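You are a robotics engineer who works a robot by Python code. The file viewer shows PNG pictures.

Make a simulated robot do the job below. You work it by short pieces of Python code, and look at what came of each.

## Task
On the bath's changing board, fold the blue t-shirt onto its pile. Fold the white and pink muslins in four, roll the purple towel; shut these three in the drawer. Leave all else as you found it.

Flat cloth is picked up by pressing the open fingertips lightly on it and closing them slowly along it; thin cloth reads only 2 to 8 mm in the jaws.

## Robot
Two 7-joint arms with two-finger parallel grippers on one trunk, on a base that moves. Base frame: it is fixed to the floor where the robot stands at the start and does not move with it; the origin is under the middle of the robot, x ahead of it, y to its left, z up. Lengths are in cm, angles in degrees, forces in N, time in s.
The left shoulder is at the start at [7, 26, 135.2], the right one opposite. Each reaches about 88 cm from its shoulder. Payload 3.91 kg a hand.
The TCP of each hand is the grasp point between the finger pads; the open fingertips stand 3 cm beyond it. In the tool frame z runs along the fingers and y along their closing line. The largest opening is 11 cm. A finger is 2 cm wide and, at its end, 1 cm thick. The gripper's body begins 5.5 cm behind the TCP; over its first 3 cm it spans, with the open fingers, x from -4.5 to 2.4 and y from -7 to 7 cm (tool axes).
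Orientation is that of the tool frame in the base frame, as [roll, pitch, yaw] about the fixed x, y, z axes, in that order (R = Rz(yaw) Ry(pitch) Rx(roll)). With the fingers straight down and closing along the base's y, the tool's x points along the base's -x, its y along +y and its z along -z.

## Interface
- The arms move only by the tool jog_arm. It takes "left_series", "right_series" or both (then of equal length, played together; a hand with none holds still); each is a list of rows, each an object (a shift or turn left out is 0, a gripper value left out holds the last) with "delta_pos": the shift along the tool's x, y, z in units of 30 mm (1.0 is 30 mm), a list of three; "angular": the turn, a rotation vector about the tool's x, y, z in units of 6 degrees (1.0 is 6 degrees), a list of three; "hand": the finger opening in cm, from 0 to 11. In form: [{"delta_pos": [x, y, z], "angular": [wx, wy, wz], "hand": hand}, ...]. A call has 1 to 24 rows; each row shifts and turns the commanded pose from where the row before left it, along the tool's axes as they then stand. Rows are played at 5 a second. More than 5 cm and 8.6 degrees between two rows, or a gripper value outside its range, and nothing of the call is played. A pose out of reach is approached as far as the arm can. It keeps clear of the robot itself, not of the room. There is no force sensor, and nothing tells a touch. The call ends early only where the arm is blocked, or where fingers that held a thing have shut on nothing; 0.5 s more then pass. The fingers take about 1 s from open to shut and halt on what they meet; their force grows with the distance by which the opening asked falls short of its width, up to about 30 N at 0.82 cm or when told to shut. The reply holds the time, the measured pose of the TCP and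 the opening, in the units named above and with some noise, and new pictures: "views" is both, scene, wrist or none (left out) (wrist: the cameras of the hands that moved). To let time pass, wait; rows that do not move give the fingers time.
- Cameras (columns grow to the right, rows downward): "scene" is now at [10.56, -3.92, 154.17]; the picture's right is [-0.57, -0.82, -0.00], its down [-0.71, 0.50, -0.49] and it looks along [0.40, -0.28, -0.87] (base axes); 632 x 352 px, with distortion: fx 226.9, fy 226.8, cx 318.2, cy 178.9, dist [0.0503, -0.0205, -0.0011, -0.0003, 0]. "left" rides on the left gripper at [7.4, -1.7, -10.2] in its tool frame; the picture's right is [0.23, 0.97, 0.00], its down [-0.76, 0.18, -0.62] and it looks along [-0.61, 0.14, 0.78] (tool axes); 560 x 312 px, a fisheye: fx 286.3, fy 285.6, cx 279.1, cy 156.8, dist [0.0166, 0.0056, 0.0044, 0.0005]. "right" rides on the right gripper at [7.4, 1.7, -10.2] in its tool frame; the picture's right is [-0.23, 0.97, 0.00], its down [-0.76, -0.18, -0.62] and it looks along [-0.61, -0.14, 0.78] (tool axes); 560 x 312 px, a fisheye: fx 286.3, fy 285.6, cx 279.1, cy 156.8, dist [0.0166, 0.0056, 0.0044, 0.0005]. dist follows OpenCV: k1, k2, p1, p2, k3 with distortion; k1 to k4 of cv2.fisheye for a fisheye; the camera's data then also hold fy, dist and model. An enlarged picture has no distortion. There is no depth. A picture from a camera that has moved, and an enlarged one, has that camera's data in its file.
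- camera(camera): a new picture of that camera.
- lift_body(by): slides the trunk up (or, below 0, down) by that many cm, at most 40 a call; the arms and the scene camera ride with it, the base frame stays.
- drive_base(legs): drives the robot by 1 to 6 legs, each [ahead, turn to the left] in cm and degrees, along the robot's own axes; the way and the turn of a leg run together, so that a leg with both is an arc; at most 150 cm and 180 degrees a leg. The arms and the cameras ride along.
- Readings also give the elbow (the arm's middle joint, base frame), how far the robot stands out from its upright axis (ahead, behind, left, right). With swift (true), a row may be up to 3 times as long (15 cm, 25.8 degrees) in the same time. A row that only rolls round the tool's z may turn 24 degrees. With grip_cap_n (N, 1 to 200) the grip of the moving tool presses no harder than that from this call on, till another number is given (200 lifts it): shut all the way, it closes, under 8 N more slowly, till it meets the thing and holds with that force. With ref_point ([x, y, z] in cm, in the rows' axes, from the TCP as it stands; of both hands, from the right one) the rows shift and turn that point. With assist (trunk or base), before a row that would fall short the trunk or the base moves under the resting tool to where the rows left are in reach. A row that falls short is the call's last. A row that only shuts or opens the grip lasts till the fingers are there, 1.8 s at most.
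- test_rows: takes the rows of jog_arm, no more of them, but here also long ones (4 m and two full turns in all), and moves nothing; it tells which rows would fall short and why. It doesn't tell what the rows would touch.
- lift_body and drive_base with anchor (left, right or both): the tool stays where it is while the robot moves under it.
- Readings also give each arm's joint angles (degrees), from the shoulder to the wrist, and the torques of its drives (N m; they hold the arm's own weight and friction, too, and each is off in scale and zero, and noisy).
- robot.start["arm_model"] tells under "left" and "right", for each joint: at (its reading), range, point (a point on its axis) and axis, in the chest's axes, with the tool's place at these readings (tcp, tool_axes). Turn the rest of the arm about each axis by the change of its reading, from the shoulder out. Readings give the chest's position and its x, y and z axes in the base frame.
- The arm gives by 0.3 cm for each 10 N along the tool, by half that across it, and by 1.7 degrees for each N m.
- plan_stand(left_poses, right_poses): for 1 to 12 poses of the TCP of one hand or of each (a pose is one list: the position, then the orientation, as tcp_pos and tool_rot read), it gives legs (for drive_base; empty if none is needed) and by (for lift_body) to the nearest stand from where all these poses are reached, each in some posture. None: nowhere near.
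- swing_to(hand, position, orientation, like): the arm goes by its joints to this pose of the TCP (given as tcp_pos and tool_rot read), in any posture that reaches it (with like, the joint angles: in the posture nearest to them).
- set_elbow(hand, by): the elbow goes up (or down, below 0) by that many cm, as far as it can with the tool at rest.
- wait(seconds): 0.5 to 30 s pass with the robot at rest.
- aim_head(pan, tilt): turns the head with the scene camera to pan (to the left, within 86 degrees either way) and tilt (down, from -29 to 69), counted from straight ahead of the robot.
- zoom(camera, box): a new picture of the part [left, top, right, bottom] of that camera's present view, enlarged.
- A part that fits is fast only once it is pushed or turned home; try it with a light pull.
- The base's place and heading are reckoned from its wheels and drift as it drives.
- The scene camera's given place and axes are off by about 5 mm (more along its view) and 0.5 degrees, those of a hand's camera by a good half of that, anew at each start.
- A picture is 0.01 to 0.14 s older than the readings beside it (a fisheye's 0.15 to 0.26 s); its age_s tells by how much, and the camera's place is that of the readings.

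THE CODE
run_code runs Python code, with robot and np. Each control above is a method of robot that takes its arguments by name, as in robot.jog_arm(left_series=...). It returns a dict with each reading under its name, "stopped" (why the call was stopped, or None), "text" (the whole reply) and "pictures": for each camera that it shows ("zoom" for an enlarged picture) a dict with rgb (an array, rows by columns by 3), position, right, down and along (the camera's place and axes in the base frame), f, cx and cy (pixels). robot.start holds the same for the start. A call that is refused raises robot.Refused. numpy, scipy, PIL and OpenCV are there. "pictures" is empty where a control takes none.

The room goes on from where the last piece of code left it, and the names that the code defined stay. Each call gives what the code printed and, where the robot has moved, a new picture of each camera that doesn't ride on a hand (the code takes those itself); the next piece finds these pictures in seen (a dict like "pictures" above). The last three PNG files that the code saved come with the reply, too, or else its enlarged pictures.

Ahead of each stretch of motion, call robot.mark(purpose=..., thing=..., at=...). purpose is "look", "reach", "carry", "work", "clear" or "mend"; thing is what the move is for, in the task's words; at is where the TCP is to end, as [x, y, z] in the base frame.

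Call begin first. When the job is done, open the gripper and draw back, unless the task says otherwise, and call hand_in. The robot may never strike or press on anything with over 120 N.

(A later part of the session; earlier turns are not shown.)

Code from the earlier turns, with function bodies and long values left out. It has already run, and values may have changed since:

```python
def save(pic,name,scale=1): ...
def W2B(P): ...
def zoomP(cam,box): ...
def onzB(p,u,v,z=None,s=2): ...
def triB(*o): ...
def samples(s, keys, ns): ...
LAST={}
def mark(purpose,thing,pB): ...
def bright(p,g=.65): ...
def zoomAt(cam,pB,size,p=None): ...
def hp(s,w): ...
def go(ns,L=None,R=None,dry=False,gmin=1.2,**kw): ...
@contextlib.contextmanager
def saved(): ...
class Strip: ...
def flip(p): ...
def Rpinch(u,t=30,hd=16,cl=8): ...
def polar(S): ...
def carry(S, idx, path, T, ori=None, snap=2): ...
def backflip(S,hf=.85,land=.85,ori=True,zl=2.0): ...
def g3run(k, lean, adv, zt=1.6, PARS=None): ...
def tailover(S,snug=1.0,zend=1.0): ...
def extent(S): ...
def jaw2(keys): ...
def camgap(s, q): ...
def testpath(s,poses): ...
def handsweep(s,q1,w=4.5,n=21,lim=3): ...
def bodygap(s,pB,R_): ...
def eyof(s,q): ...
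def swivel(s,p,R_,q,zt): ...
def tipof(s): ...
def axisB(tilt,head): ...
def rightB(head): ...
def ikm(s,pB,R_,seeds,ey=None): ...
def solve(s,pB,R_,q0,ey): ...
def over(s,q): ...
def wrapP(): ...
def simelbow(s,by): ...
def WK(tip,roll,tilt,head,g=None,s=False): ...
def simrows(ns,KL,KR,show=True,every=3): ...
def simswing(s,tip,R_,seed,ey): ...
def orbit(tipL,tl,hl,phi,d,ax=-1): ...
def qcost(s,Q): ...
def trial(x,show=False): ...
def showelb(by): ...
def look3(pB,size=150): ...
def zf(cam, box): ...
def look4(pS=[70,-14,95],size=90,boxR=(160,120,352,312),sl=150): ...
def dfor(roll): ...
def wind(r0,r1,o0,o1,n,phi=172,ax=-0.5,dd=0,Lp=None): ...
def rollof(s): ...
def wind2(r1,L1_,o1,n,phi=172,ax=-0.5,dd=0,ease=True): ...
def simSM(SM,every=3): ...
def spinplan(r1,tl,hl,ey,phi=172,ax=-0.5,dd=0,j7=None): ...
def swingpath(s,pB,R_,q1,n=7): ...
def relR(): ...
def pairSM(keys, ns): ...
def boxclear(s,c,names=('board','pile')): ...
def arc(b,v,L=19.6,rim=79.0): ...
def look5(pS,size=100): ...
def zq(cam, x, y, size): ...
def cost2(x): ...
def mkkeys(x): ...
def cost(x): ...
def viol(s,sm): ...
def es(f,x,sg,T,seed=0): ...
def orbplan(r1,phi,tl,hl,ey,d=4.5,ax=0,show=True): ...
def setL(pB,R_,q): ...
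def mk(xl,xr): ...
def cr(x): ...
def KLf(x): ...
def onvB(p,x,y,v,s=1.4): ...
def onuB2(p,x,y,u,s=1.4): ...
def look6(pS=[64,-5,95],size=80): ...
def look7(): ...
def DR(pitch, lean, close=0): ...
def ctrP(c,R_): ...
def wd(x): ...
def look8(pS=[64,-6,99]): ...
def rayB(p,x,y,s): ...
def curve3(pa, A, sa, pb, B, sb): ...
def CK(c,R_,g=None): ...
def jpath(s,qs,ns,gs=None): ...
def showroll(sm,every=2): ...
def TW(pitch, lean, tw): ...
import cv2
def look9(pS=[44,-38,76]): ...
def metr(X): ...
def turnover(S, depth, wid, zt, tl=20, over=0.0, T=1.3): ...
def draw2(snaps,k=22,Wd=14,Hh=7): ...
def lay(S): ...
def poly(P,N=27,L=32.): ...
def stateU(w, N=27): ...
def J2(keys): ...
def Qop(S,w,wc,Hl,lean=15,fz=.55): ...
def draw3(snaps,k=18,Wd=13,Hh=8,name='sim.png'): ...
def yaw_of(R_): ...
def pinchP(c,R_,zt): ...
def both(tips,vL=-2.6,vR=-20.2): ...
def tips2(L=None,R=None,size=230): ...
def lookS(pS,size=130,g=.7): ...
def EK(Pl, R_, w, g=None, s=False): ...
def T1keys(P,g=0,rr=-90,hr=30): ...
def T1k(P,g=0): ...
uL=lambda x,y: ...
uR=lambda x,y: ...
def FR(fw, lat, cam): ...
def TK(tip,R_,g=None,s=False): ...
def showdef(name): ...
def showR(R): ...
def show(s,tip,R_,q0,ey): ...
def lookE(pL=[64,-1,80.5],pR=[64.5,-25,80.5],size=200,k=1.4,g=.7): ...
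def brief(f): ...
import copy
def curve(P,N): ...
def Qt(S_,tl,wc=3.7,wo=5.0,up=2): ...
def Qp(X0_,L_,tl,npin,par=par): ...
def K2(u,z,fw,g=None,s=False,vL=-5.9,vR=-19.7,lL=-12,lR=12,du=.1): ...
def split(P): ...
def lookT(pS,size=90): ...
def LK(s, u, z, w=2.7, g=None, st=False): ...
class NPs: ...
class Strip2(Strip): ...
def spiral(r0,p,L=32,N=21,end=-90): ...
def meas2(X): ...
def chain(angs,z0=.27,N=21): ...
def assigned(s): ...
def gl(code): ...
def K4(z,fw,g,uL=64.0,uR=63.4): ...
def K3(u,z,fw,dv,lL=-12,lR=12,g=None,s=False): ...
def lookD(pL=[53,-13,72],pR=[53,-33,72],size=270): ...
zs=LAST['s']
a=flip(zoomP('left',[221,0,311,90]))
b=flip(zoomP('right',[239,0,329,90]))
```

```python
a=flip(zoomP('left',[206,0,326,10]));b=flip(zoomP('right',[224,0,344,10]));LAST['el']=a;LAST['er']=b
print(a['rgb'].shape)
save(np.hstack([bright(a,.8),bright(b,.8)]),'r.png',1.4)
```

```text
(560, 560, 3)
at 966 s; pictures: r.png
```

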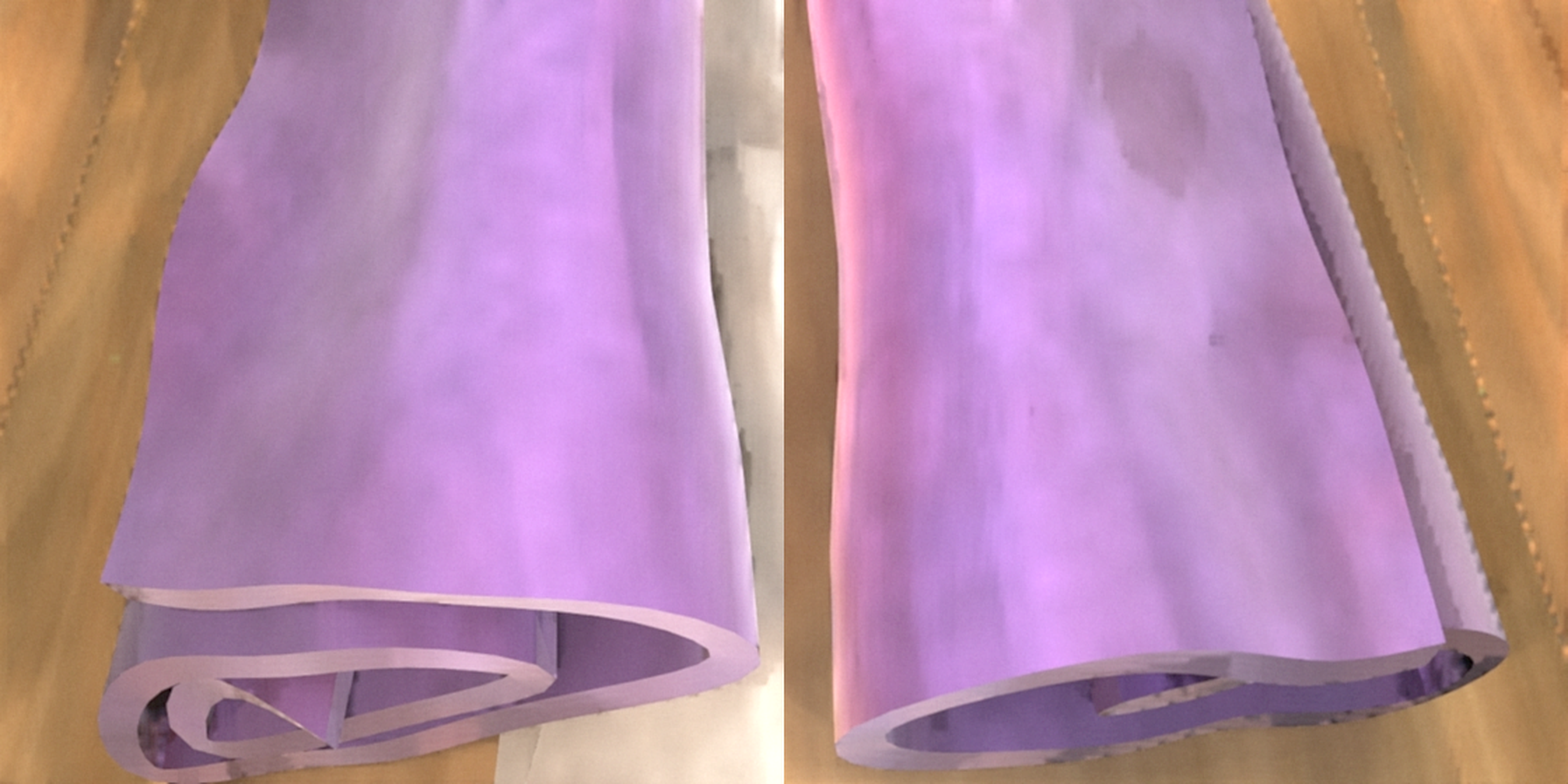

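```python
a,b=LAST['el'],LAST['er']
print(triB((zs,226,222,1.6),(a,104,582,1.4)),triB((zs,764,163,1.6),(b,1445-784,640,1.4)))
print('L',[onvB(a,x,y,-10.9,1.4).round(1)[[0,2]].tolist() for x,y in[(757,660),(660,615),(560,600),(330,588),(104,582),(100,720),(200,783),(500,735),(650,705),(557,680)]])
print('R',[onvB(b,x-784,y,-35.2,1.4).round(1)[[0,2]].tolist() for x,y in[(835,750),(900,705),(1050,665),(1200,652),(1445,640),(1507,648),(1400,710),(1150,742),(950,768)]])
def LK2(s,u,z,w=2.5,g=None,st=False,fw=47):
    R_=FR(fw,-14,1) if s=='left' else FR(fw,16,-1);v=-16.3 if s=='left' else -29.7
    y=W2B(R_[:,1]);y=y*np.sign(y[2]);x=W2B(R_[:,0])
    return TK(np.array([u,v,z+abs(x[2])*.9])+(w/2+.85)*y,R_,g,st)
KL=[LK2('left',47.9,72.2),LK2('left',48.8,71.0),LK2('left',49.5,70.6),LK2('left',50.5,70.9),LK2('left',51.9,71.2)]
KR=[LK2('right',48.1,71.8),LK2('right',49.1,70.5),LK2('right',49.8,70.0),LK2('right',50.8,70.4),LK2('right',52.3,70.8)]
n=[3,2,2,2,3]
for s,K in(('left',KL),('right',KR)):
    print([(round(float(boxclear(s,c,['board'])),1),round(float(boxclear(s,c,['dfloor'])),1)) for c in samples(s,K,n)])
with saved(): simrows(n,KL,KR,every=6)
```

```text
(array([ 55.12, -11.07,  70.48]), array([0.03, 0.03])) (array([ 55.12, -35.07,  70.74]), array([0.04, 0.04]))
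L [[47.9, 69.3], [48.2, 70.2], [48.9, 70.6], [51.3, 70.8], [54.3, 71.1], [59.6, 66.6], [60.3, 64.1], [52.6, 67.0], [49.9, 68.1], [50.5, 68.7]]
R [[49.2, 68.6], [49.1, 69.6], [50.0, 70.4], [51.5, 70.8], [54.5, 71.2], [55.7, 71.0], [55.8, 69.4], [52.9, 68.6], [50.9, 68.1]]
[(5.4, 5.7), (4.9, 4.8), (4.5, 4.1), (4.0, 3.4), (3.6, 2.9), (3.4, 2.6), (3.1, 2.5), (2.6, 2.6), (2.1, 2.8), (1.5, 2.9), (1.0, 3.0), (0.7, 3.1)]
[(4.8, 6.1), (4.3, 5.2), (4.0, 4.3), (3.8, 3.5), (3.5, 3.0), (3.3, 2.6), (3.1, 2.5), (2.6, 2.6), (2.1, 2.9), (1.5, 3.0), (1.1, 3.2), (0.8, 3.3)]
   5 L[-2, 0, -42, 62, 15, -14, -72] m4 el[13, -1, 105] R[1, 10, -64, 64, 38, -22, -45] m10 el[22, -54, 105] d14.8 ax6.8 gap7.9 arm8.7
  11 L[2, -1, -41, 59, 14, -15, -72] m4 el[15, -1, 105] R[4, 11, -62, 64, 35, -24, -45] m10 el[24, -54, 105] d14.8 ax6.8 gap7.9 arm8.7
   {'left': (0.01, {}), 'right': (0.01, {'dright': (3.1, 15)})} steps [(1.0, 0.0), (1.2, 0.3)]
at 966 s; pictures: none, as the robot has not moved
```

```python
w=2.2
KL=[LK2('left',47.4,72.0,w,w),LK2('left',48.3,70.4,w),LK2('left',49.1,69.9,w),LK2('left',50.2,70.1,w),LK2('left',51.4,70.35,w)]
KR=[LK2('right',47.9,71.8,w,w),LK2('right',48.8,70.2,w),LK2('right',49.6,69.7,w),LK2('right',50.7,70.0,w),LK2('right',52.0,70.3,w)]
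n=[3,2,2,2,3]
for s,K in(('left',KL),('right',KR)):
    print([(round(float(boxclear(s,c,['board'])),1),round(float(boxclear(s,c,['dfloor'])),1)) for c in samples(s,K,n)])
mark('work','purple towel',KL[-1][0])
go(n,L=KL,R=KR,quiet=True)
def lookF():
    a=flip(zoomP('left',[170,0,390,60]));b=flip(zoomP('right',[170,0,390,60]));LAST['el']=a;LAST['er']=b
    save(np.hstack([bright(a,.7),bright(b,.7)]),'r.png',1.4)
    z=zoomAt('scene',[51,-23,71],110);LAST['s']=z;save(bright(z,.6),'tw.png',1.6)
lookF()
```

```text
[(5.6, 5.6), (5.4, 4.7), (5.2, 4.0), (4.9, 3.0), (4.6, 2.4), (4.4, 2.0), (4.1, 1.9), (3.6, 1.9), (3.1, 2.1), (2.7, 2.2), (2.3, 2.2), (2.1, 2.3)]
[(4.8, 6.1), (4.5, 5.1), (4.6, 4.3), (4.4, 3.4), (4.2, 2.7), (4.1, 2.4), (3.8, 2.2), (3.3, 2.4), (2.8, 2.5), (2.4, 2.7), (2.0, 2.8), (1.7, 2.8)]
L [ 50.58 -15.72  73.87] err [ 0.01  0.07 -0.03] 0.2 w 2.16 q [2, -1, -42, 57, 14, -12, -71] elb [ 15.  -1. 105.] {}
R [ 51.23 -30.21  73.83] err [ 0.05  0.07 -0.02] 0.1 w 2.23 q [3, 10, -62, 62, 35, -22, -45] elb [ 24. -53. 105.] {'dright': (3.4, 15)}
  t 968.9 chest [  8.57 -25.5  142.87]
at 969 s; pictures: scene, r.png, tw.png
```

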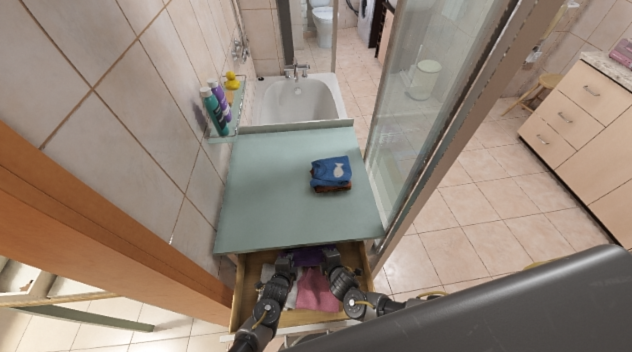

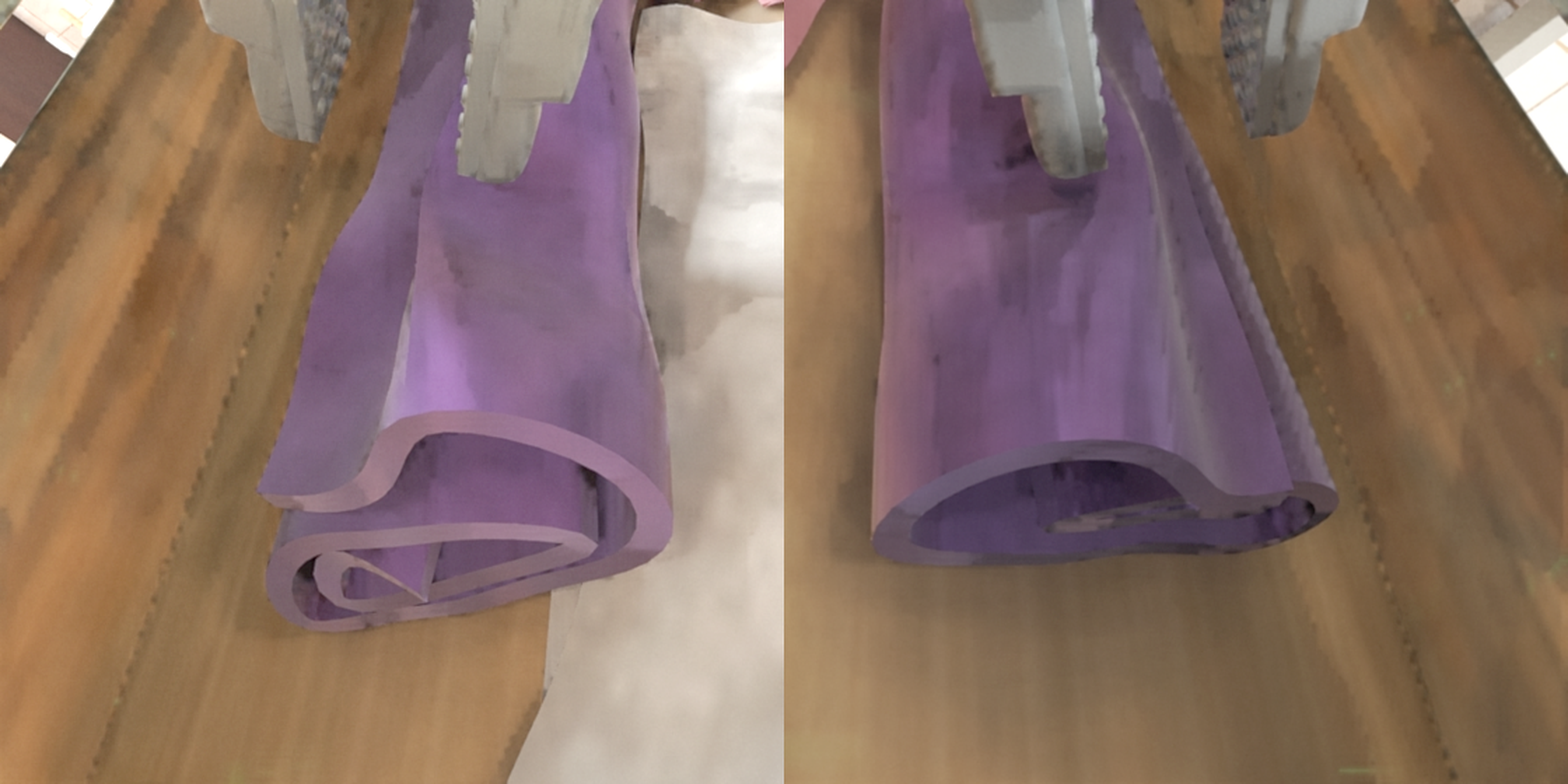

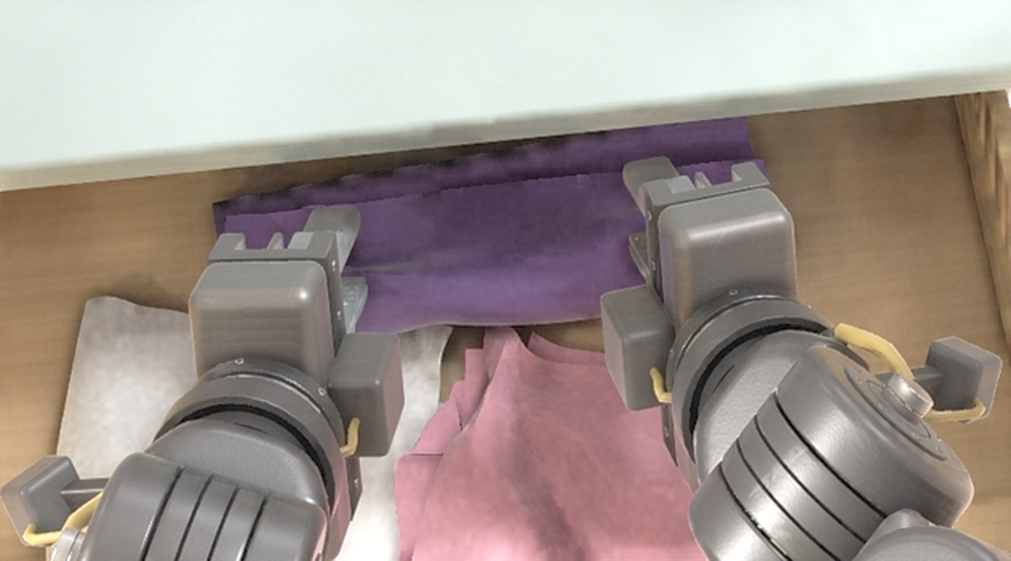

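```python
a,b=LAST['el'],LAST['er']
print('L',[onvB(a,x,y,-11.1,1.4).round(1)[[0,2]].tolist() for x,y in[(672,510),(600,450),(470,412),(400,420),(370,475),(310,497),(260,490),(597,547)]])
print('R',[onvB(b,x-784,y,-35.1,1.4).round(1)[[0,2]].tolist() for x,y in[(873,540),(950,475),(1110,440),(1175,460),(1230,497),(1290,490),(1338,495)]])
for fw,w in[(47,1.3),(52,1.3),(56,1.3)]:
    KL=[LK2('left',52.5,71.1,w,w,fw=fw),LK2('left',53.5,71.4,w,fw=fw)]
    KR=[LK2('right',53.0,71.0,w,w,fw=fw),LK2('right',53.9,71.3,w,fw=fw)]
    for s,K in(('left',KL),('right',KR)):
        c=samples(s,K,[3,3]);Pts=W2B(c[-1][0]+hp(s,w)[0]@c[-1][1].T)
        print(fw,s,[round(float(boxclear(s,x,['board'])),1) for x in c],Pts[Pts[:,0]<50,2].min().round(1))
```

```text
L [[49.7, 68.6], [49.6, 70.3], [50.5, 71.4], [51.6, 71.5], [53.4, 70.3], [55.3, 69.8], [56.1, 70.2], [51.6, 67.6]]
R [[50.3, 68.4], [50.2, 70.1], [51.5, 71.3], [52.7, 71.0], [54.5, 70.3], [55.4, 70.7], [56.5, 70.8]]
47 left [1.9, 1.8, 1.6, 1.2, 0.8, 0.6] 73.3
47 right [1.5, 1.5, 1.2, 0.9, 0.6, 0.4] 73.3
52 left [1.9, 1.9, 1.7, 1.4, 1.1, 0.9] 72.6
52 right [1.6, 1.7, 1.5, 1.2, 0.9, 0.7] 72.5
56 left [2.0, 2.0, 1.9, 1.6, 1.2, 1.0] 71.9
56 right [1.7, 1.8, 1.6, 1.4, 1.2, 0.9] 71.9
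at 969 s; pictures: none, as the robot has not moved
```

```python
w=1.4
KL=[LK2('left',52.3,70.75,w,w,fw=50),LK2('left',53.1,70.95,w,fw=52)]
KR=[LK2('right',52.9,70.7,w,w,fw=50),LK2('right',53.7,70.9,w,fw=52)]
n=[3,3]
for s,K in(('left',KL),('right',KR)): print([round(float(boxclear(s,x,['board'])),1) for x in samples(s,K,n)])
go(n,L=KL,R=KR,quiet=True)
lookF()
```

```text
[2.0, 2.1, 2.0, 1.8, 1.6, 1.5]
[1.6, 1.8, 1.6, 1.4, 1.2, 1.0]
L [ 51.69 -15.84  74.04] err [-0.03  0.01 -0.04] 0.3 w 1.38 q [3, -3, -42, 52, 17, -6, -72] elb [ 16.  -2. 105.] {}
R [ 52.37 -30.22  74.04] err [0.04 0.   0.  ] 0.2 w 1.31 q [4, 8, -62, 57, 39, -17, -45] elb [ 24. -51. 105.] {'dright': (3.2, 15)}
  t 970.4 chest [  8.54 -25.54 142.87]
at 970 s; pictures: scene, r.png, tw.png
```

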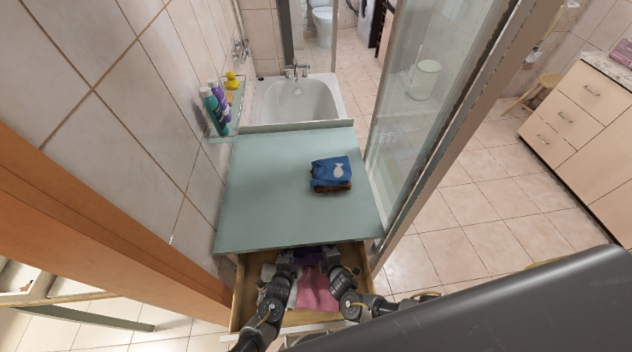

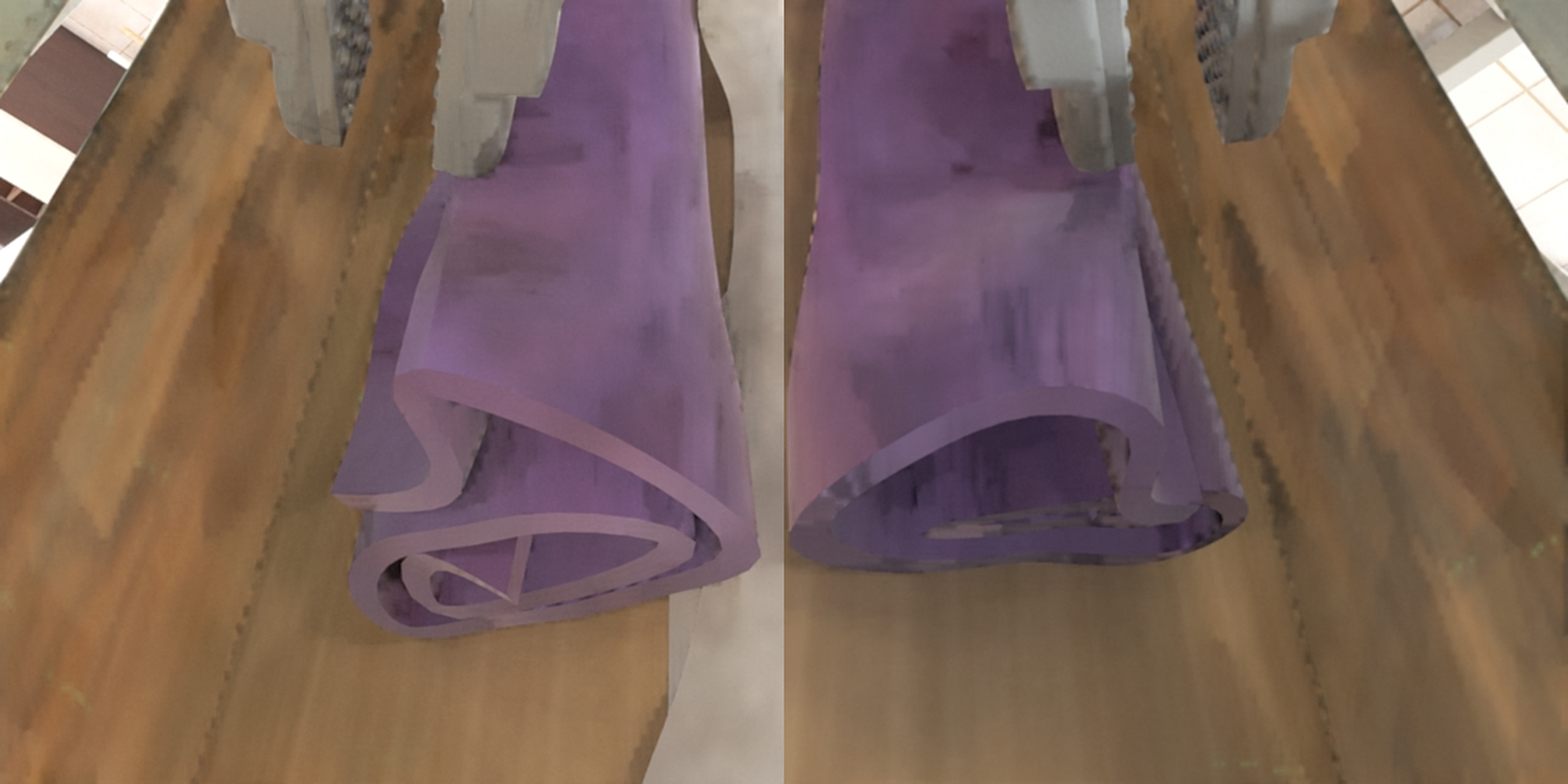

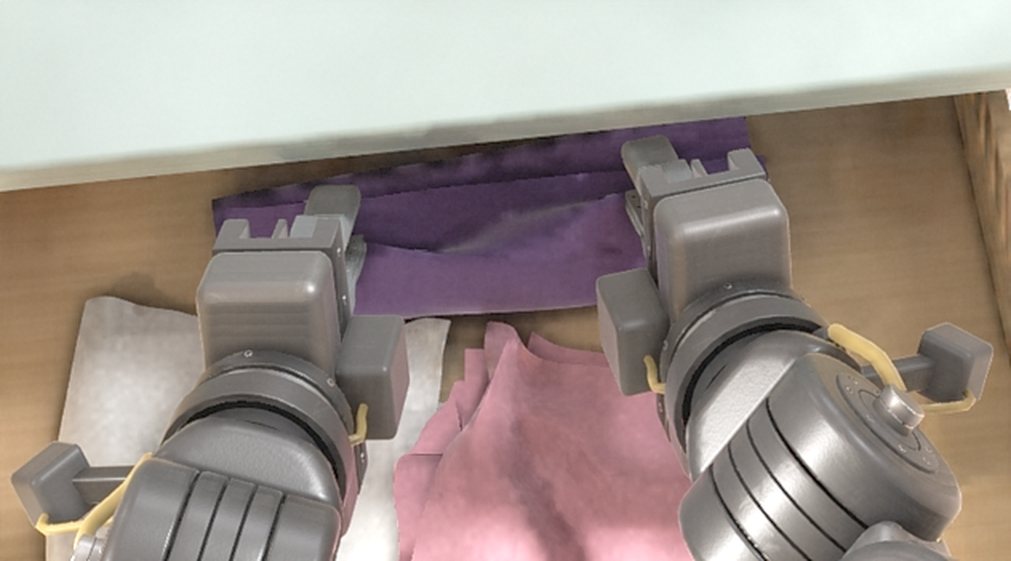

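```python
w=1.4
KL=[LK2('left',53.8,70.95,w,fw=55,st=True),LK2('left',53.6,72.0,w,fw=56),LK2('left',52.4,73.6,w,fw=56)]
KR=[LK2('right',54.45,70.9,w,fw=56,st=True),LK2('right',54.0,71.8,w,fw=57),LK2('right',52.6,73.5,w,fw=57)]
n=[3,2,3]
for s,K in(('left',KL),('right',KR)): print([round(float(boxclear(s,x,['board'])),1) for x in samples(s,K,n)])
with saved(): simrows(n,KL,KR,every=4)
```

```text
[1.3, 1.2, 1.1, 1.0, 0.4, 0.6, 1.0, 1.2]
[1.0, 0.9, 0.9, 0.7, 0.5, 0.3, 0.9, 0.7]
   3 L[3, -4, -42, 49, 19, 0, -72] m2 el[16, -3, 105] R[4, 5, -63, 51, 44, -12, -45] m7 el[24, -50, 105] d14.7 ax6.4 gap7.3 arm8.0
   7 L[-1, -1, -43, 60, 21, -5, -74] m3 el[13, -1, 105] R[2, 8, -65, 61, 48, -16, -50] m9 el[23, -52, 105] d14.6 ax6.0 gap7.2 arm7.9
   {'left': (0.01, {}), 'right': (0.01, {'dright': (3.0, 15)})} steps [(0.8, 1.4), (0.9, 1.8)]
at 970 s; pictures: none, as the robot has not moved
```

```python
w=.5
KL=[LK2('left',53.8,70.95,w,w,fw=55,st=True),LK2('left',53.7,71.9,w,fw=56),LK2('left',52.0,73.6,w,fw=56)]
KR=[LK2('right',54.45,70.9,w,w,fw=56,st=True),LK2('right',54.2,71.8,w,fw=57),LK2('right',52.3,73.5,w,fw=57)]
n=[3,2,3]
for s,K in(('left',KL),('right',KR)): print([round(float(boxclear(s,x,['board'])),1) for x in samples(s,K,n)])
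go(n[:1],L=KL[:1],R=KR[:1],quiet=True)
lookF()
```

```text
[1.7, 1.8, 2.1, 1.9, 1.4, 1.3, 1.8, 2.3]
[1.4, 1.5, 1.8, 1.6, 1.3, 1.0, 1.5, 1.8]
L [ 52.   -15.86  73.66] err [0.   0.01 0.03] 0.2 w 0.55 q [4, -5, -42, 47, 19, 1, -71] elb [ 17.  -3. 106.] {}
R [ 52.6  -30.13  73.53] err [-0.01  0.04 -0.02] 0.3 w 0.46 q [4, 4, -63, 50, 43, -11, -44] elb [ 24. -49. 105.] {'dright': (2.9, 15)}
  t 971.5 chest [  8.54 -25.49 142.87]
at 972 s; pictures: scene, r.png, tw.png
```

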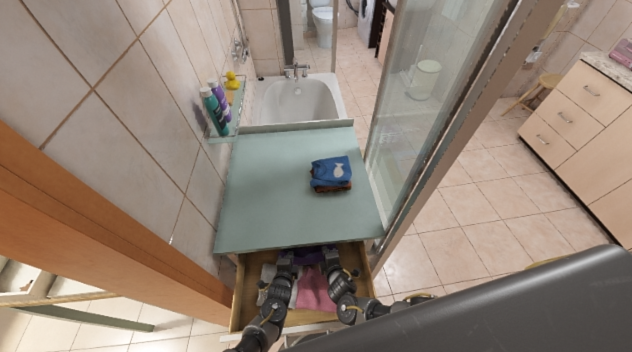

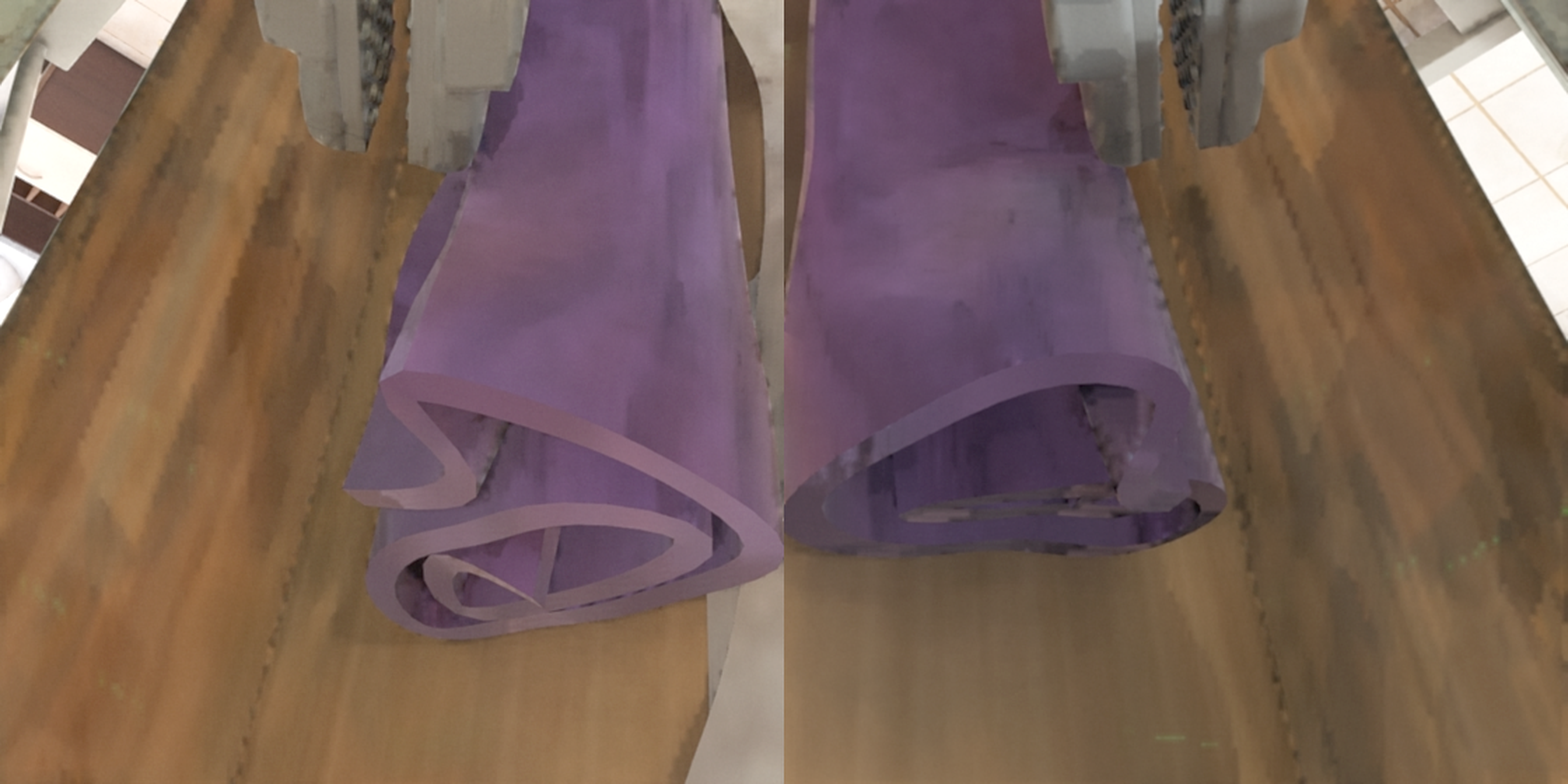

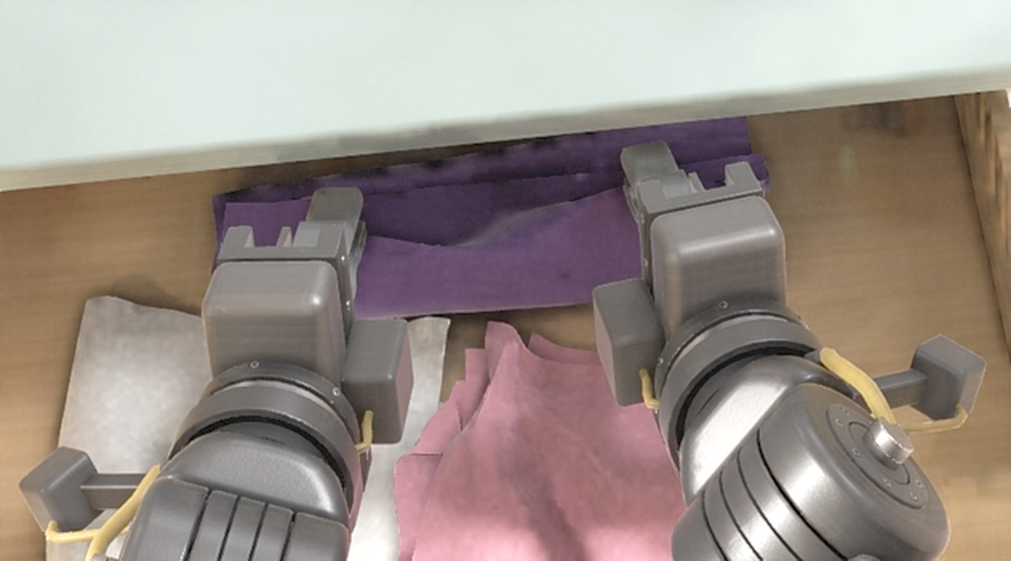

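```python
KL=[LK2('left',53.8,71.9,w,fw=56),LK2('left',53.0,73.0,w,fw=56),LK2('left',51.0,74.6,w,fw=54)]
KR=[LK2('right',54.3,71.8,w,fw=57),LK2('right',53.3,72.9,w,fw=57),LK2('right',51.2,74.6,w,fw=54)]
n=[2,2,3]
for s,K in(('left',KL),('right',KR)): print([round(float(boxclear(s,x,['board'])),1) for x in samples(s,K,n)])
mark('clear','purple towel',KL[-1][0])
go(n,L=KL,R=KR,quiet=True)
PREV=dict(LAST)
def lookF(h=60):
    a=flip(zoomP('left',[170,0,390,h]));b=flip(zoomP('right',[170,0,390,h]));LAST['el']=a;LAST['er']=b
    save(np.hstack([bright(a,.7),bright(b,.7)]),'r.png',1.4)
    z=zoomAt('scene',[51,-23,71],110);LAST['s']=z;save(bright(z,.6),'tw.png',1.6)
lookF(20)
```

```text
[1.8, 1.3, 1.1, 1.3, 2.0, 2.5, 3.0]
[1.5, 1.2, 0.9, 1.1, 1.6, 1.7, 2.0]
L [ 49.18 -15.88  77.34] err [-0.06 -0.01  0.03] 0.2 w 0.55 q [-3, 0, -44, 66, 21, -10, -75] elb [ 11.  -0. 105.] {}
R [ 49.44 -30.14  77.31] err [-0.01  0.06 -0.01] 0.2 w 0.46 q [0, 10, -64, 68, 47, -20, -52] elb [ 22. -54. 105.] {}
  t 973.4 chest [  8.51 -25.51 142.87]
at 973 s; pictures: scene, r.png, tw.png
```

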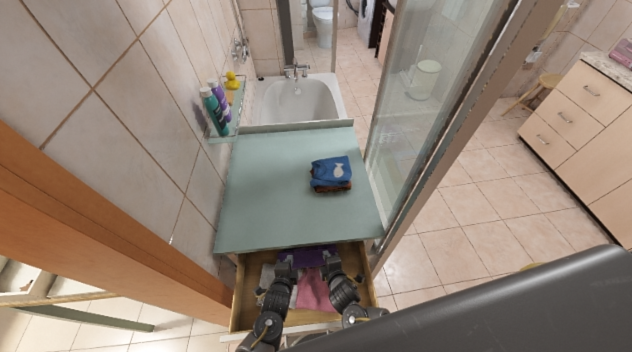

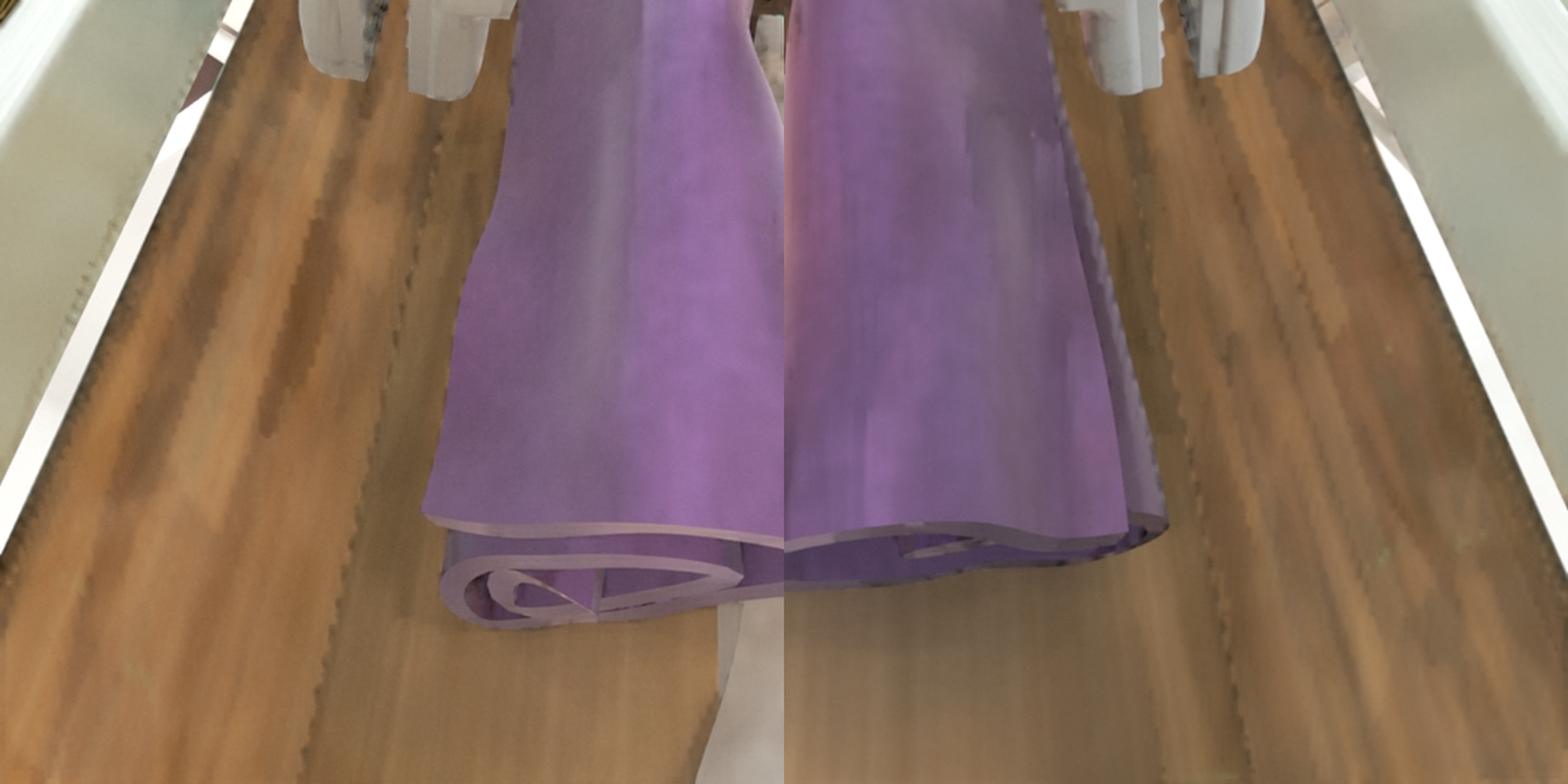

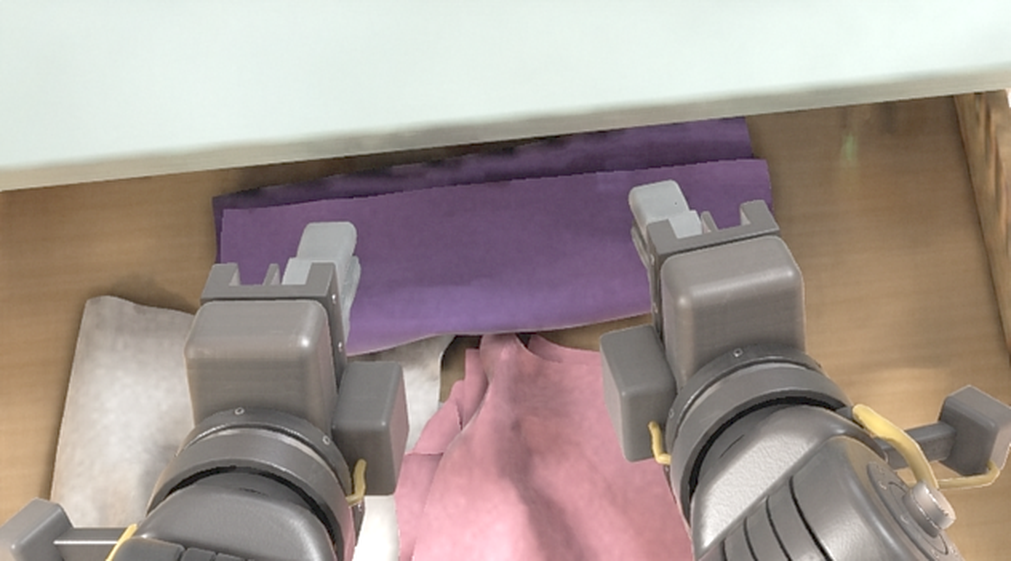

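```python
def LK3(s,u,z,fw,w=.5,g=None,st=False,lat=None):
    R_=FR(fw,-13 if lat is None else lat,1) if s=='left' else FR(fw,15 if lat is None else lat,-1);v=-16.5 if s=='left' else -29.7
    y=W2B(R_[:,1]);y=y*np.sign(y[2]);x=W2B(R_[:,0])
    return TK(np.array([u,v,z+abs(x[2])*.9])+(w/2+.85)*y,R_,g,st)
NB=['board','dfront','dright','dleft']
def clr(KL,KR,n,names=NB):
    for s,K in(('left',KL),('right',KR)):
        if K: print(s,[round(float(boxclear(s,x,names)),1) for x in samples(s,K,n)])
def both3(P): return [LK3('left',*p) for p in P],[LK3('right',*p) for p in P]
with saved():
  for P,n in[([(53,72.6,54),(54.2,70.4,52)],[3,3]),([(50,70.4,42),(46,70.8,28),(42.5,71,16)],[4,4,4]),([(45,74.5,22),(50,74,30),(51,71.5,28)],[3,4,3]),([(46,72,20),(40,72,8)],[4,5])]:
    KL,KR=both3(P);clr(KL,KR,n);simrows(n,KL,KR,every=20)
```

```text
left [2.5, 1.9, 1.3, 1.5, 1.9, 2.1]
right [1.8, 1.8, 1.3, 1.5, 1.9, 2.1]
   5 L[5, -5, -42, 45, 18, -2, -71] m1 el[18, -3, 106] R[5, 6, -62, 53, 39, -15, -44] m7 el[24, -50, 105] d14.3 ax5.9 gap7.1 arm7.9
   {'left': (0.0, {'board': (3.4, 13)}), 'right': (0.0, {'board': (3.4, 14), 'dright': (2.9, 15)})} steps [(1.1, 0.9), (1.0, 0.9)]
left [2.5, 3.1, 3.8, 4.5, 5.0, 4.9, 5.0, 5.0, 4.8, 4.5, 4.2, 4.0]
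right [2.1, 2.1, 2.2, 2.4, 2.7, 3.1, 3.5, 3.9, 4.3, 4.5, 4.2, 4.1]
  11 L[-3, 0, -32, 74, -7, -52, -63] m5 el[12, 0, 105] R[-3, 16, -47, 83, -4, -48, -29] m14 el[22, -58, 106] d14.6 ax6.8 gap8.0 arm9.7
   {'left': (0.0, {}), 'right': (0.0, {'dright': (3.0, 15)})} steps [(1.1, 3.7), (1.1, 3.7)]
left [4.8, 6.0, 6.8, 6.1, 4.8, 3.5, 2.7, 2.2, 2.3, 2.4]
right [4.9, 6.2, 7.0, 6.1, 4.8, 3.5, 2.6, 2.2, 2.3, 2.4]
   9 L[5, -1, -36, 64, 0, -39, -66] m4 el[17, 0, 105] R[4, 15, -52, 75, 8, -41, -35] m14 el[26, -57, 106] d14.5 ax6.6 gap8.0 arm9.3
   {'left': (0.0, {'board': (3.0, 13)}), 'right': (0.0, {'board': (3.0, 14)})} steps [(1.7, 2.6), (1.7, 2.6)]
left [2.8, 3.4, 4.2, 5.0, 5.7, 5.3, 4.6, 4.2, 4.0]
right [2.7, 3.3, 4.1, 4.9, 5.6, 5.5, 4.9, 4.3, 4.0]
   8 L[-4, -1, -27, 77, -15, -62, -60] m4 el[11, -1, 105] R[-4, 15, -39, 85, -20, -54, -21] m14 el[21, -58, 106] d14.6 ax6.9 gap8.0 arm9.9
   {'left': (0.0, {}), 'right': (0.0, {})} steps [(1.3, 2.8), (1.3, 2.8)]
at 973 s; pictures: none, as the robot has not moved
```

```python
Xs,Ls=curve([(53.3,1.25),(54.8,1.75),(55.6,1.3),(54.6,.75),(52,.75),(50.9,1.3),(52,2.1),(54,2.3),(55.7,2.15),(56.5,1.2),(55.5,.25),(52,.25),(49.3,.25),(48.2,1.3),(49.3,2.5),(52,2.8),(55.2,2.8)],21);print(Ls)
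par4=[[1.2,1.0,.9,1.5],[1.35,.7,.7,1.3],[1.35,1.2,1.0,1.6],[1.55,1.0,.8,1.5]]
def F2(P): return J2([(u+.9*np.cos(np.radians(t)),z+.9*np.sin(np.radians(t)),1.2,t) for u,z,t in P])
def roll_sim(z1=2.2,z2=2.0,z3=2.3):
    S_=Strip(Xs,par4,L=Ls,t=.5);S_.run(.4)
    S_.run(.2,F2([(54,4,45),(54,z1,45)]),snap=0);S_.run(.8,F2([(54,z1,45),(50,z1,38),(46,z1-.3,28)]));S_.run(.5,F2([(46,z1-.3,28),(42,1.2,16)]),snap=0)
    S_.run(.2,F2([(42,1.2,16),(42,6,16)]),snap=0);S_.run(.3)
    for zz,d in((z2,8),(z3,8)):
        far=float(np.mean(S_.X[:,:,0].max(1)));u0=far-1.6
        S_.run(.2,F2([(u0,5,25),(u0,zz,25)]),snap=0);S_.run(.9,F2([(u0,zz,25),(u0-d,zz,12)]),snap=0);S_.run(.2,F2([(u0-d,zz,12),(u0-d,6,12)]),snap=0);S_.run(.3)
        print([round(x[:,0].max(),1) for x in S_.X],[meas2(x) for x in S_.X])
    return S_
def drawS(snaps,u0=36,u1=58,k=14,H=6):
    nb=len(snaps[0][0]);im=np.full((nb*H*k,len(snaps)*(u1-u0)*k,3),255,np.uint8)
    for j,(XX,_) in enumerate(snaps):
        for i,X in enumerate(XX):
            P_=np.c_[(X[:,0]-u0+j*(u1-u0))*k,(i+1)*H*k-4-X[:,1]*k].astype(np.int32);cv2.polylines(im,[P_],False,(120,50,160),4);cv2.circle(im,tuple(int(t) for t in P_[0]),3,(255,0,0),-1)
        im[:,j*(u1-u0)*k]=0
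    save(im,'sim.png',1)
SS=roll_sim();drawS(SS.snaps)
```

```text
30.956826791173352
[np.float64(53.9), np.float64(51.4), np.float64(53.9), np.float64(53.6)] ['turn 2.00 wind 1.91 w 10.8 h 2.3 pca 0.24', 'turn 1.51 wind 1.54 w 11.4 h 1.8 pca 0.21', 'turn 2.07 wind 1.95 w 9.2 h 2.3 pca 0.29', 'turn 2.01 wind 1.88 w 10.5 h 2.3 pca 0.26']
[np.float64(50.1), np.float64(51.4), np.float64(52.8), np.float64(52.4)] ['turn 2.00 wind 1.84 w 7.1 h 3.1 pca 0.45', 'turn 1.51 wind 1.54 w 11.4 h 1.7 pca 0.21', 'turn 2.06 wind 1.94 w 8.9 h 2.0 pca 0.29', 'turn 2.03 wind 1.97 w 9.3 h 1.9 pca 0.25']
at 973 s; pictures: sim.png
```

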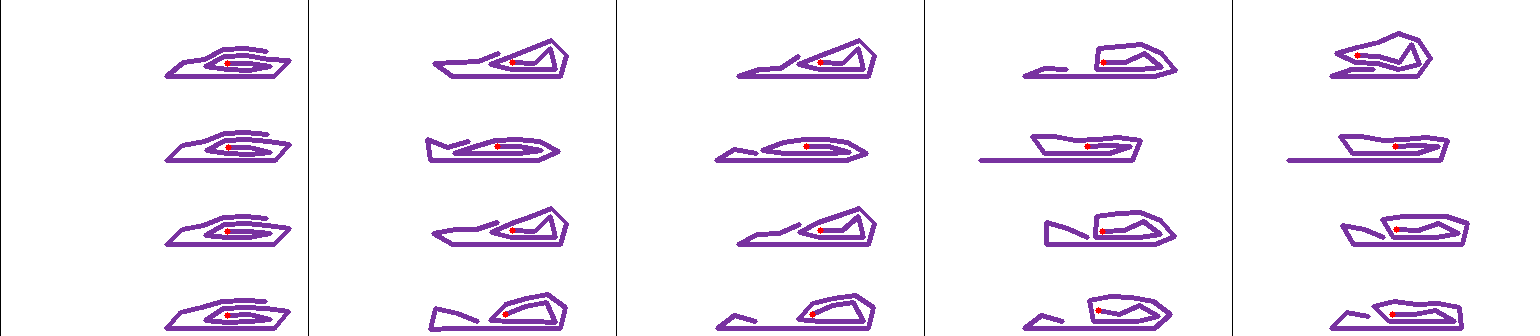

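```python
par5=[[1.2,1.1,.6,1.5],[1.35,.8,.5,1.5],[1.35,1.2,.7,1.5],[1.5,1.1,.6,1.5]]
def hemX(hl,N=27,Ltot=31.6):
    # top hem at the far side, fold at u=0, tail toward -u
    P=[(-hl,.75),(-hl*.6,1.1),(-1.0,1.5),(-.2,.9),(-1.0,.25),(-4,.25)]
    _,L0=curve(P,10);P.append((-4-(Ltot-L0),.25));return curve(P,N)
sn=[];HS={}
for hl in (3.2,3.7,4.3):
    X,Lh=hemX(hl);S_=Strip(X,par5,L=Lh,t=.5);S_.run(.8);HS[hl]=S_;sn+=S_.snaps
    print(hl,[(round(x[:,0].max()-x[0,0],1),round(x[:,1].max(),1)) for x in S_.X])
def pinpath(K,i=-1):
    K=np.array(K,float);T=np.r_[0,np.cumsum(np.linalg.norm(np.diff(K,axis=0),axis=1))];T/=T[-1]
    return lambda u:[(26,np.array([np.interp(u,T,K[:,0]),np.interp(u,T,K[:,1])]))]
def Top(S0_,Hh,extra):
    S_=copy.deepcopy(S0_);S_.snaps=[];e=S_.X[0,-1];u0=e[0]+4
    S_.run(1.2,pin=pinpath([e,(u0-2,6),(u0,Hh)]),snap=0);S_.run(.3,pin=pinpath([(u0,Hh),(u0+.01,Hh)]))
    arc=[(u0+(Hh+extra*k/4)*np.sin(a),(Hh+extra*k/4)*np.cos(a)+.0) for k,a in enumerate(np.radians([0,22,45,66,84]))]
    S_.run(1.6,pin=pinpath(arc),snap=0);S_.run(.4);return S_
out=[]
for Hh,ex in[(20,0),(21.5,0),(21.5,1.5),(21.5,3)]:
    S_=Top(HS[4.3],Hh,ex);out+=S_.snaps
draw3(sn+out,k=13,Wd=11,Hh=6)
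```

```text
3.2 [(np.float64(3.0), np.float64(1.3)), (np.float64(3.0), np.float64(1.3)), (np.float64(3.0), np.float64(1.3)), (np.float64(2.8), np.float64(1.4))]
3.7 [(np.float64(3.6), np.float64(1.2)), (np.float64(3.5), np.float64(1.4)), (np.float64(3.5), np.float64(1.4)), (np.float64(3.4), np.float64(1.6))]
4.3 [(np.float64(4.0), np.float64(1.4)), (np.float64(4.0), np.float64(1.4)), (np.float64(4.0), np.float64(1.4)), (np.float64(3.9), np.float64(1.4))]
at 973 s; pictures: sim.png
```

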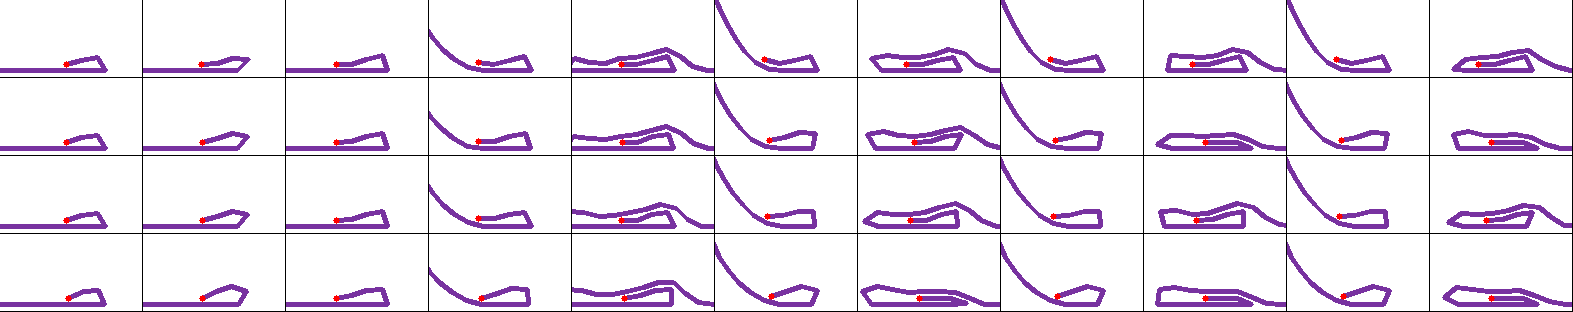

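```python
out=[]
for hl,Hh,ex in[(4.3,23.5,2),(4.3,23.5,3.5),(4.3,23.5,5),(3.2,24.5,2.5),(3.2,24.5,4),(3.2,24.5,5.5)]:
    S_=Top(HS[hl],Hh,ex);out+=S_.snaps[1:]
    print(hl,Hh,ex,[round(float(np.ptp(x[:11,0])),1) for x in S_.X])
XZ,LZ=curve([(53.3,1.25),(54.8,1.75),(55.6,1.3),(54.6,.75),(52,.75),(50.9,1.3),(52,2.1),(54,2.3),(55.7,2.15),(56.5,1.2),(55.5,.25),(52,.25),(50.6,.3),(50.1,1.4),(51.5,3),(54.4,4.3),(53.3,2.9),(55.4,2.8)],27)
for cs in ([1.2,1.35,1.5,1.7],):
    S_=Strip(XZ,[[c_,1.2,.7,1.5] for c_ in cs],L=LZ,t=.5);out.append((S_.X.copy(),None));S_.run(.8);out+=S_.snaps
draw3(out,k=14,Wd=12,Hh=6)
```

```text
4.3 23.5 2 [4.9, 5.8, 5.5, 8.5]
4.3 23.5 3.5 [4.9, 4.9, 5.4, 8.4]
4.3 23.5 5 [3.7, 4.8, 4.9, 7.4]
3.2 24.5 2.5 [4.9, 7.3, 7.3, 7.3]
3.2 24.5 4 [4.7, 6.7, 7.1, 7.2]
3.2 24.5 5.5 [5.3, 6.1, 6.1, 6.2]
at 973 s; pictures: sim.png
```

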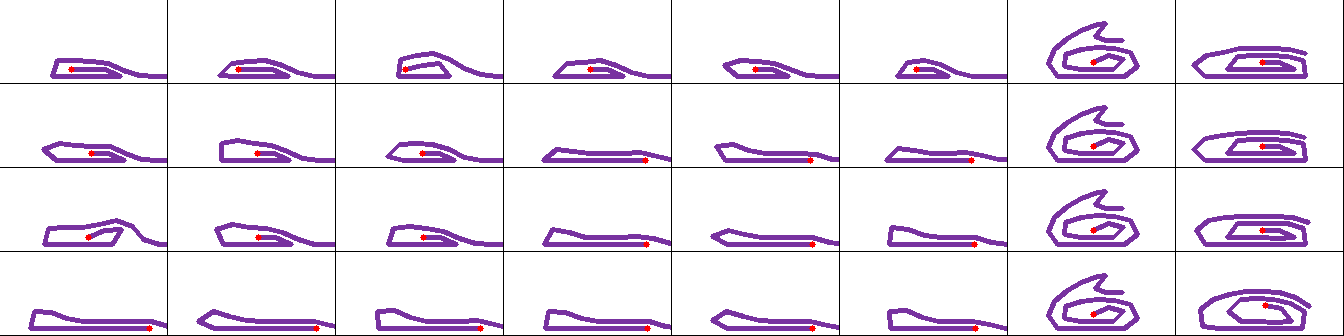

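```python
def loopX(hl,N=27,Ltot=31.6,ht=2.4):
    # hem underneath (end toward the far side), top layer, far bend at u=0, tail toward -u
    P=[(-.9,.8),(-.9-hl*.6,.78),(-.9-hl*.8,.95),(-1.1-hl*.85,1.6),(-hl*.7,ht),(-.8,ht-.2),(0,1.2),(-.8,.25),(-3,.25),(-8,.25)]
    _,L0=curve(P,10);P.append((-8-(Ltot-L0),.25));return curve(P,N)
out=[];LS={}
for hl in (2.2,2.8,3.4,4.2):
    X,Lh=loopX(hl);S_=Strip(X,par5,L=Lh,t=.5);out.append((S_.X.copy(),None));S_.run(1.0);LS[hl]=S_;out+=S_.snaps
draw3(out,k=14,Wd=12,Hh=6)
```

```text
at 973 s; pictures: sim.png
```

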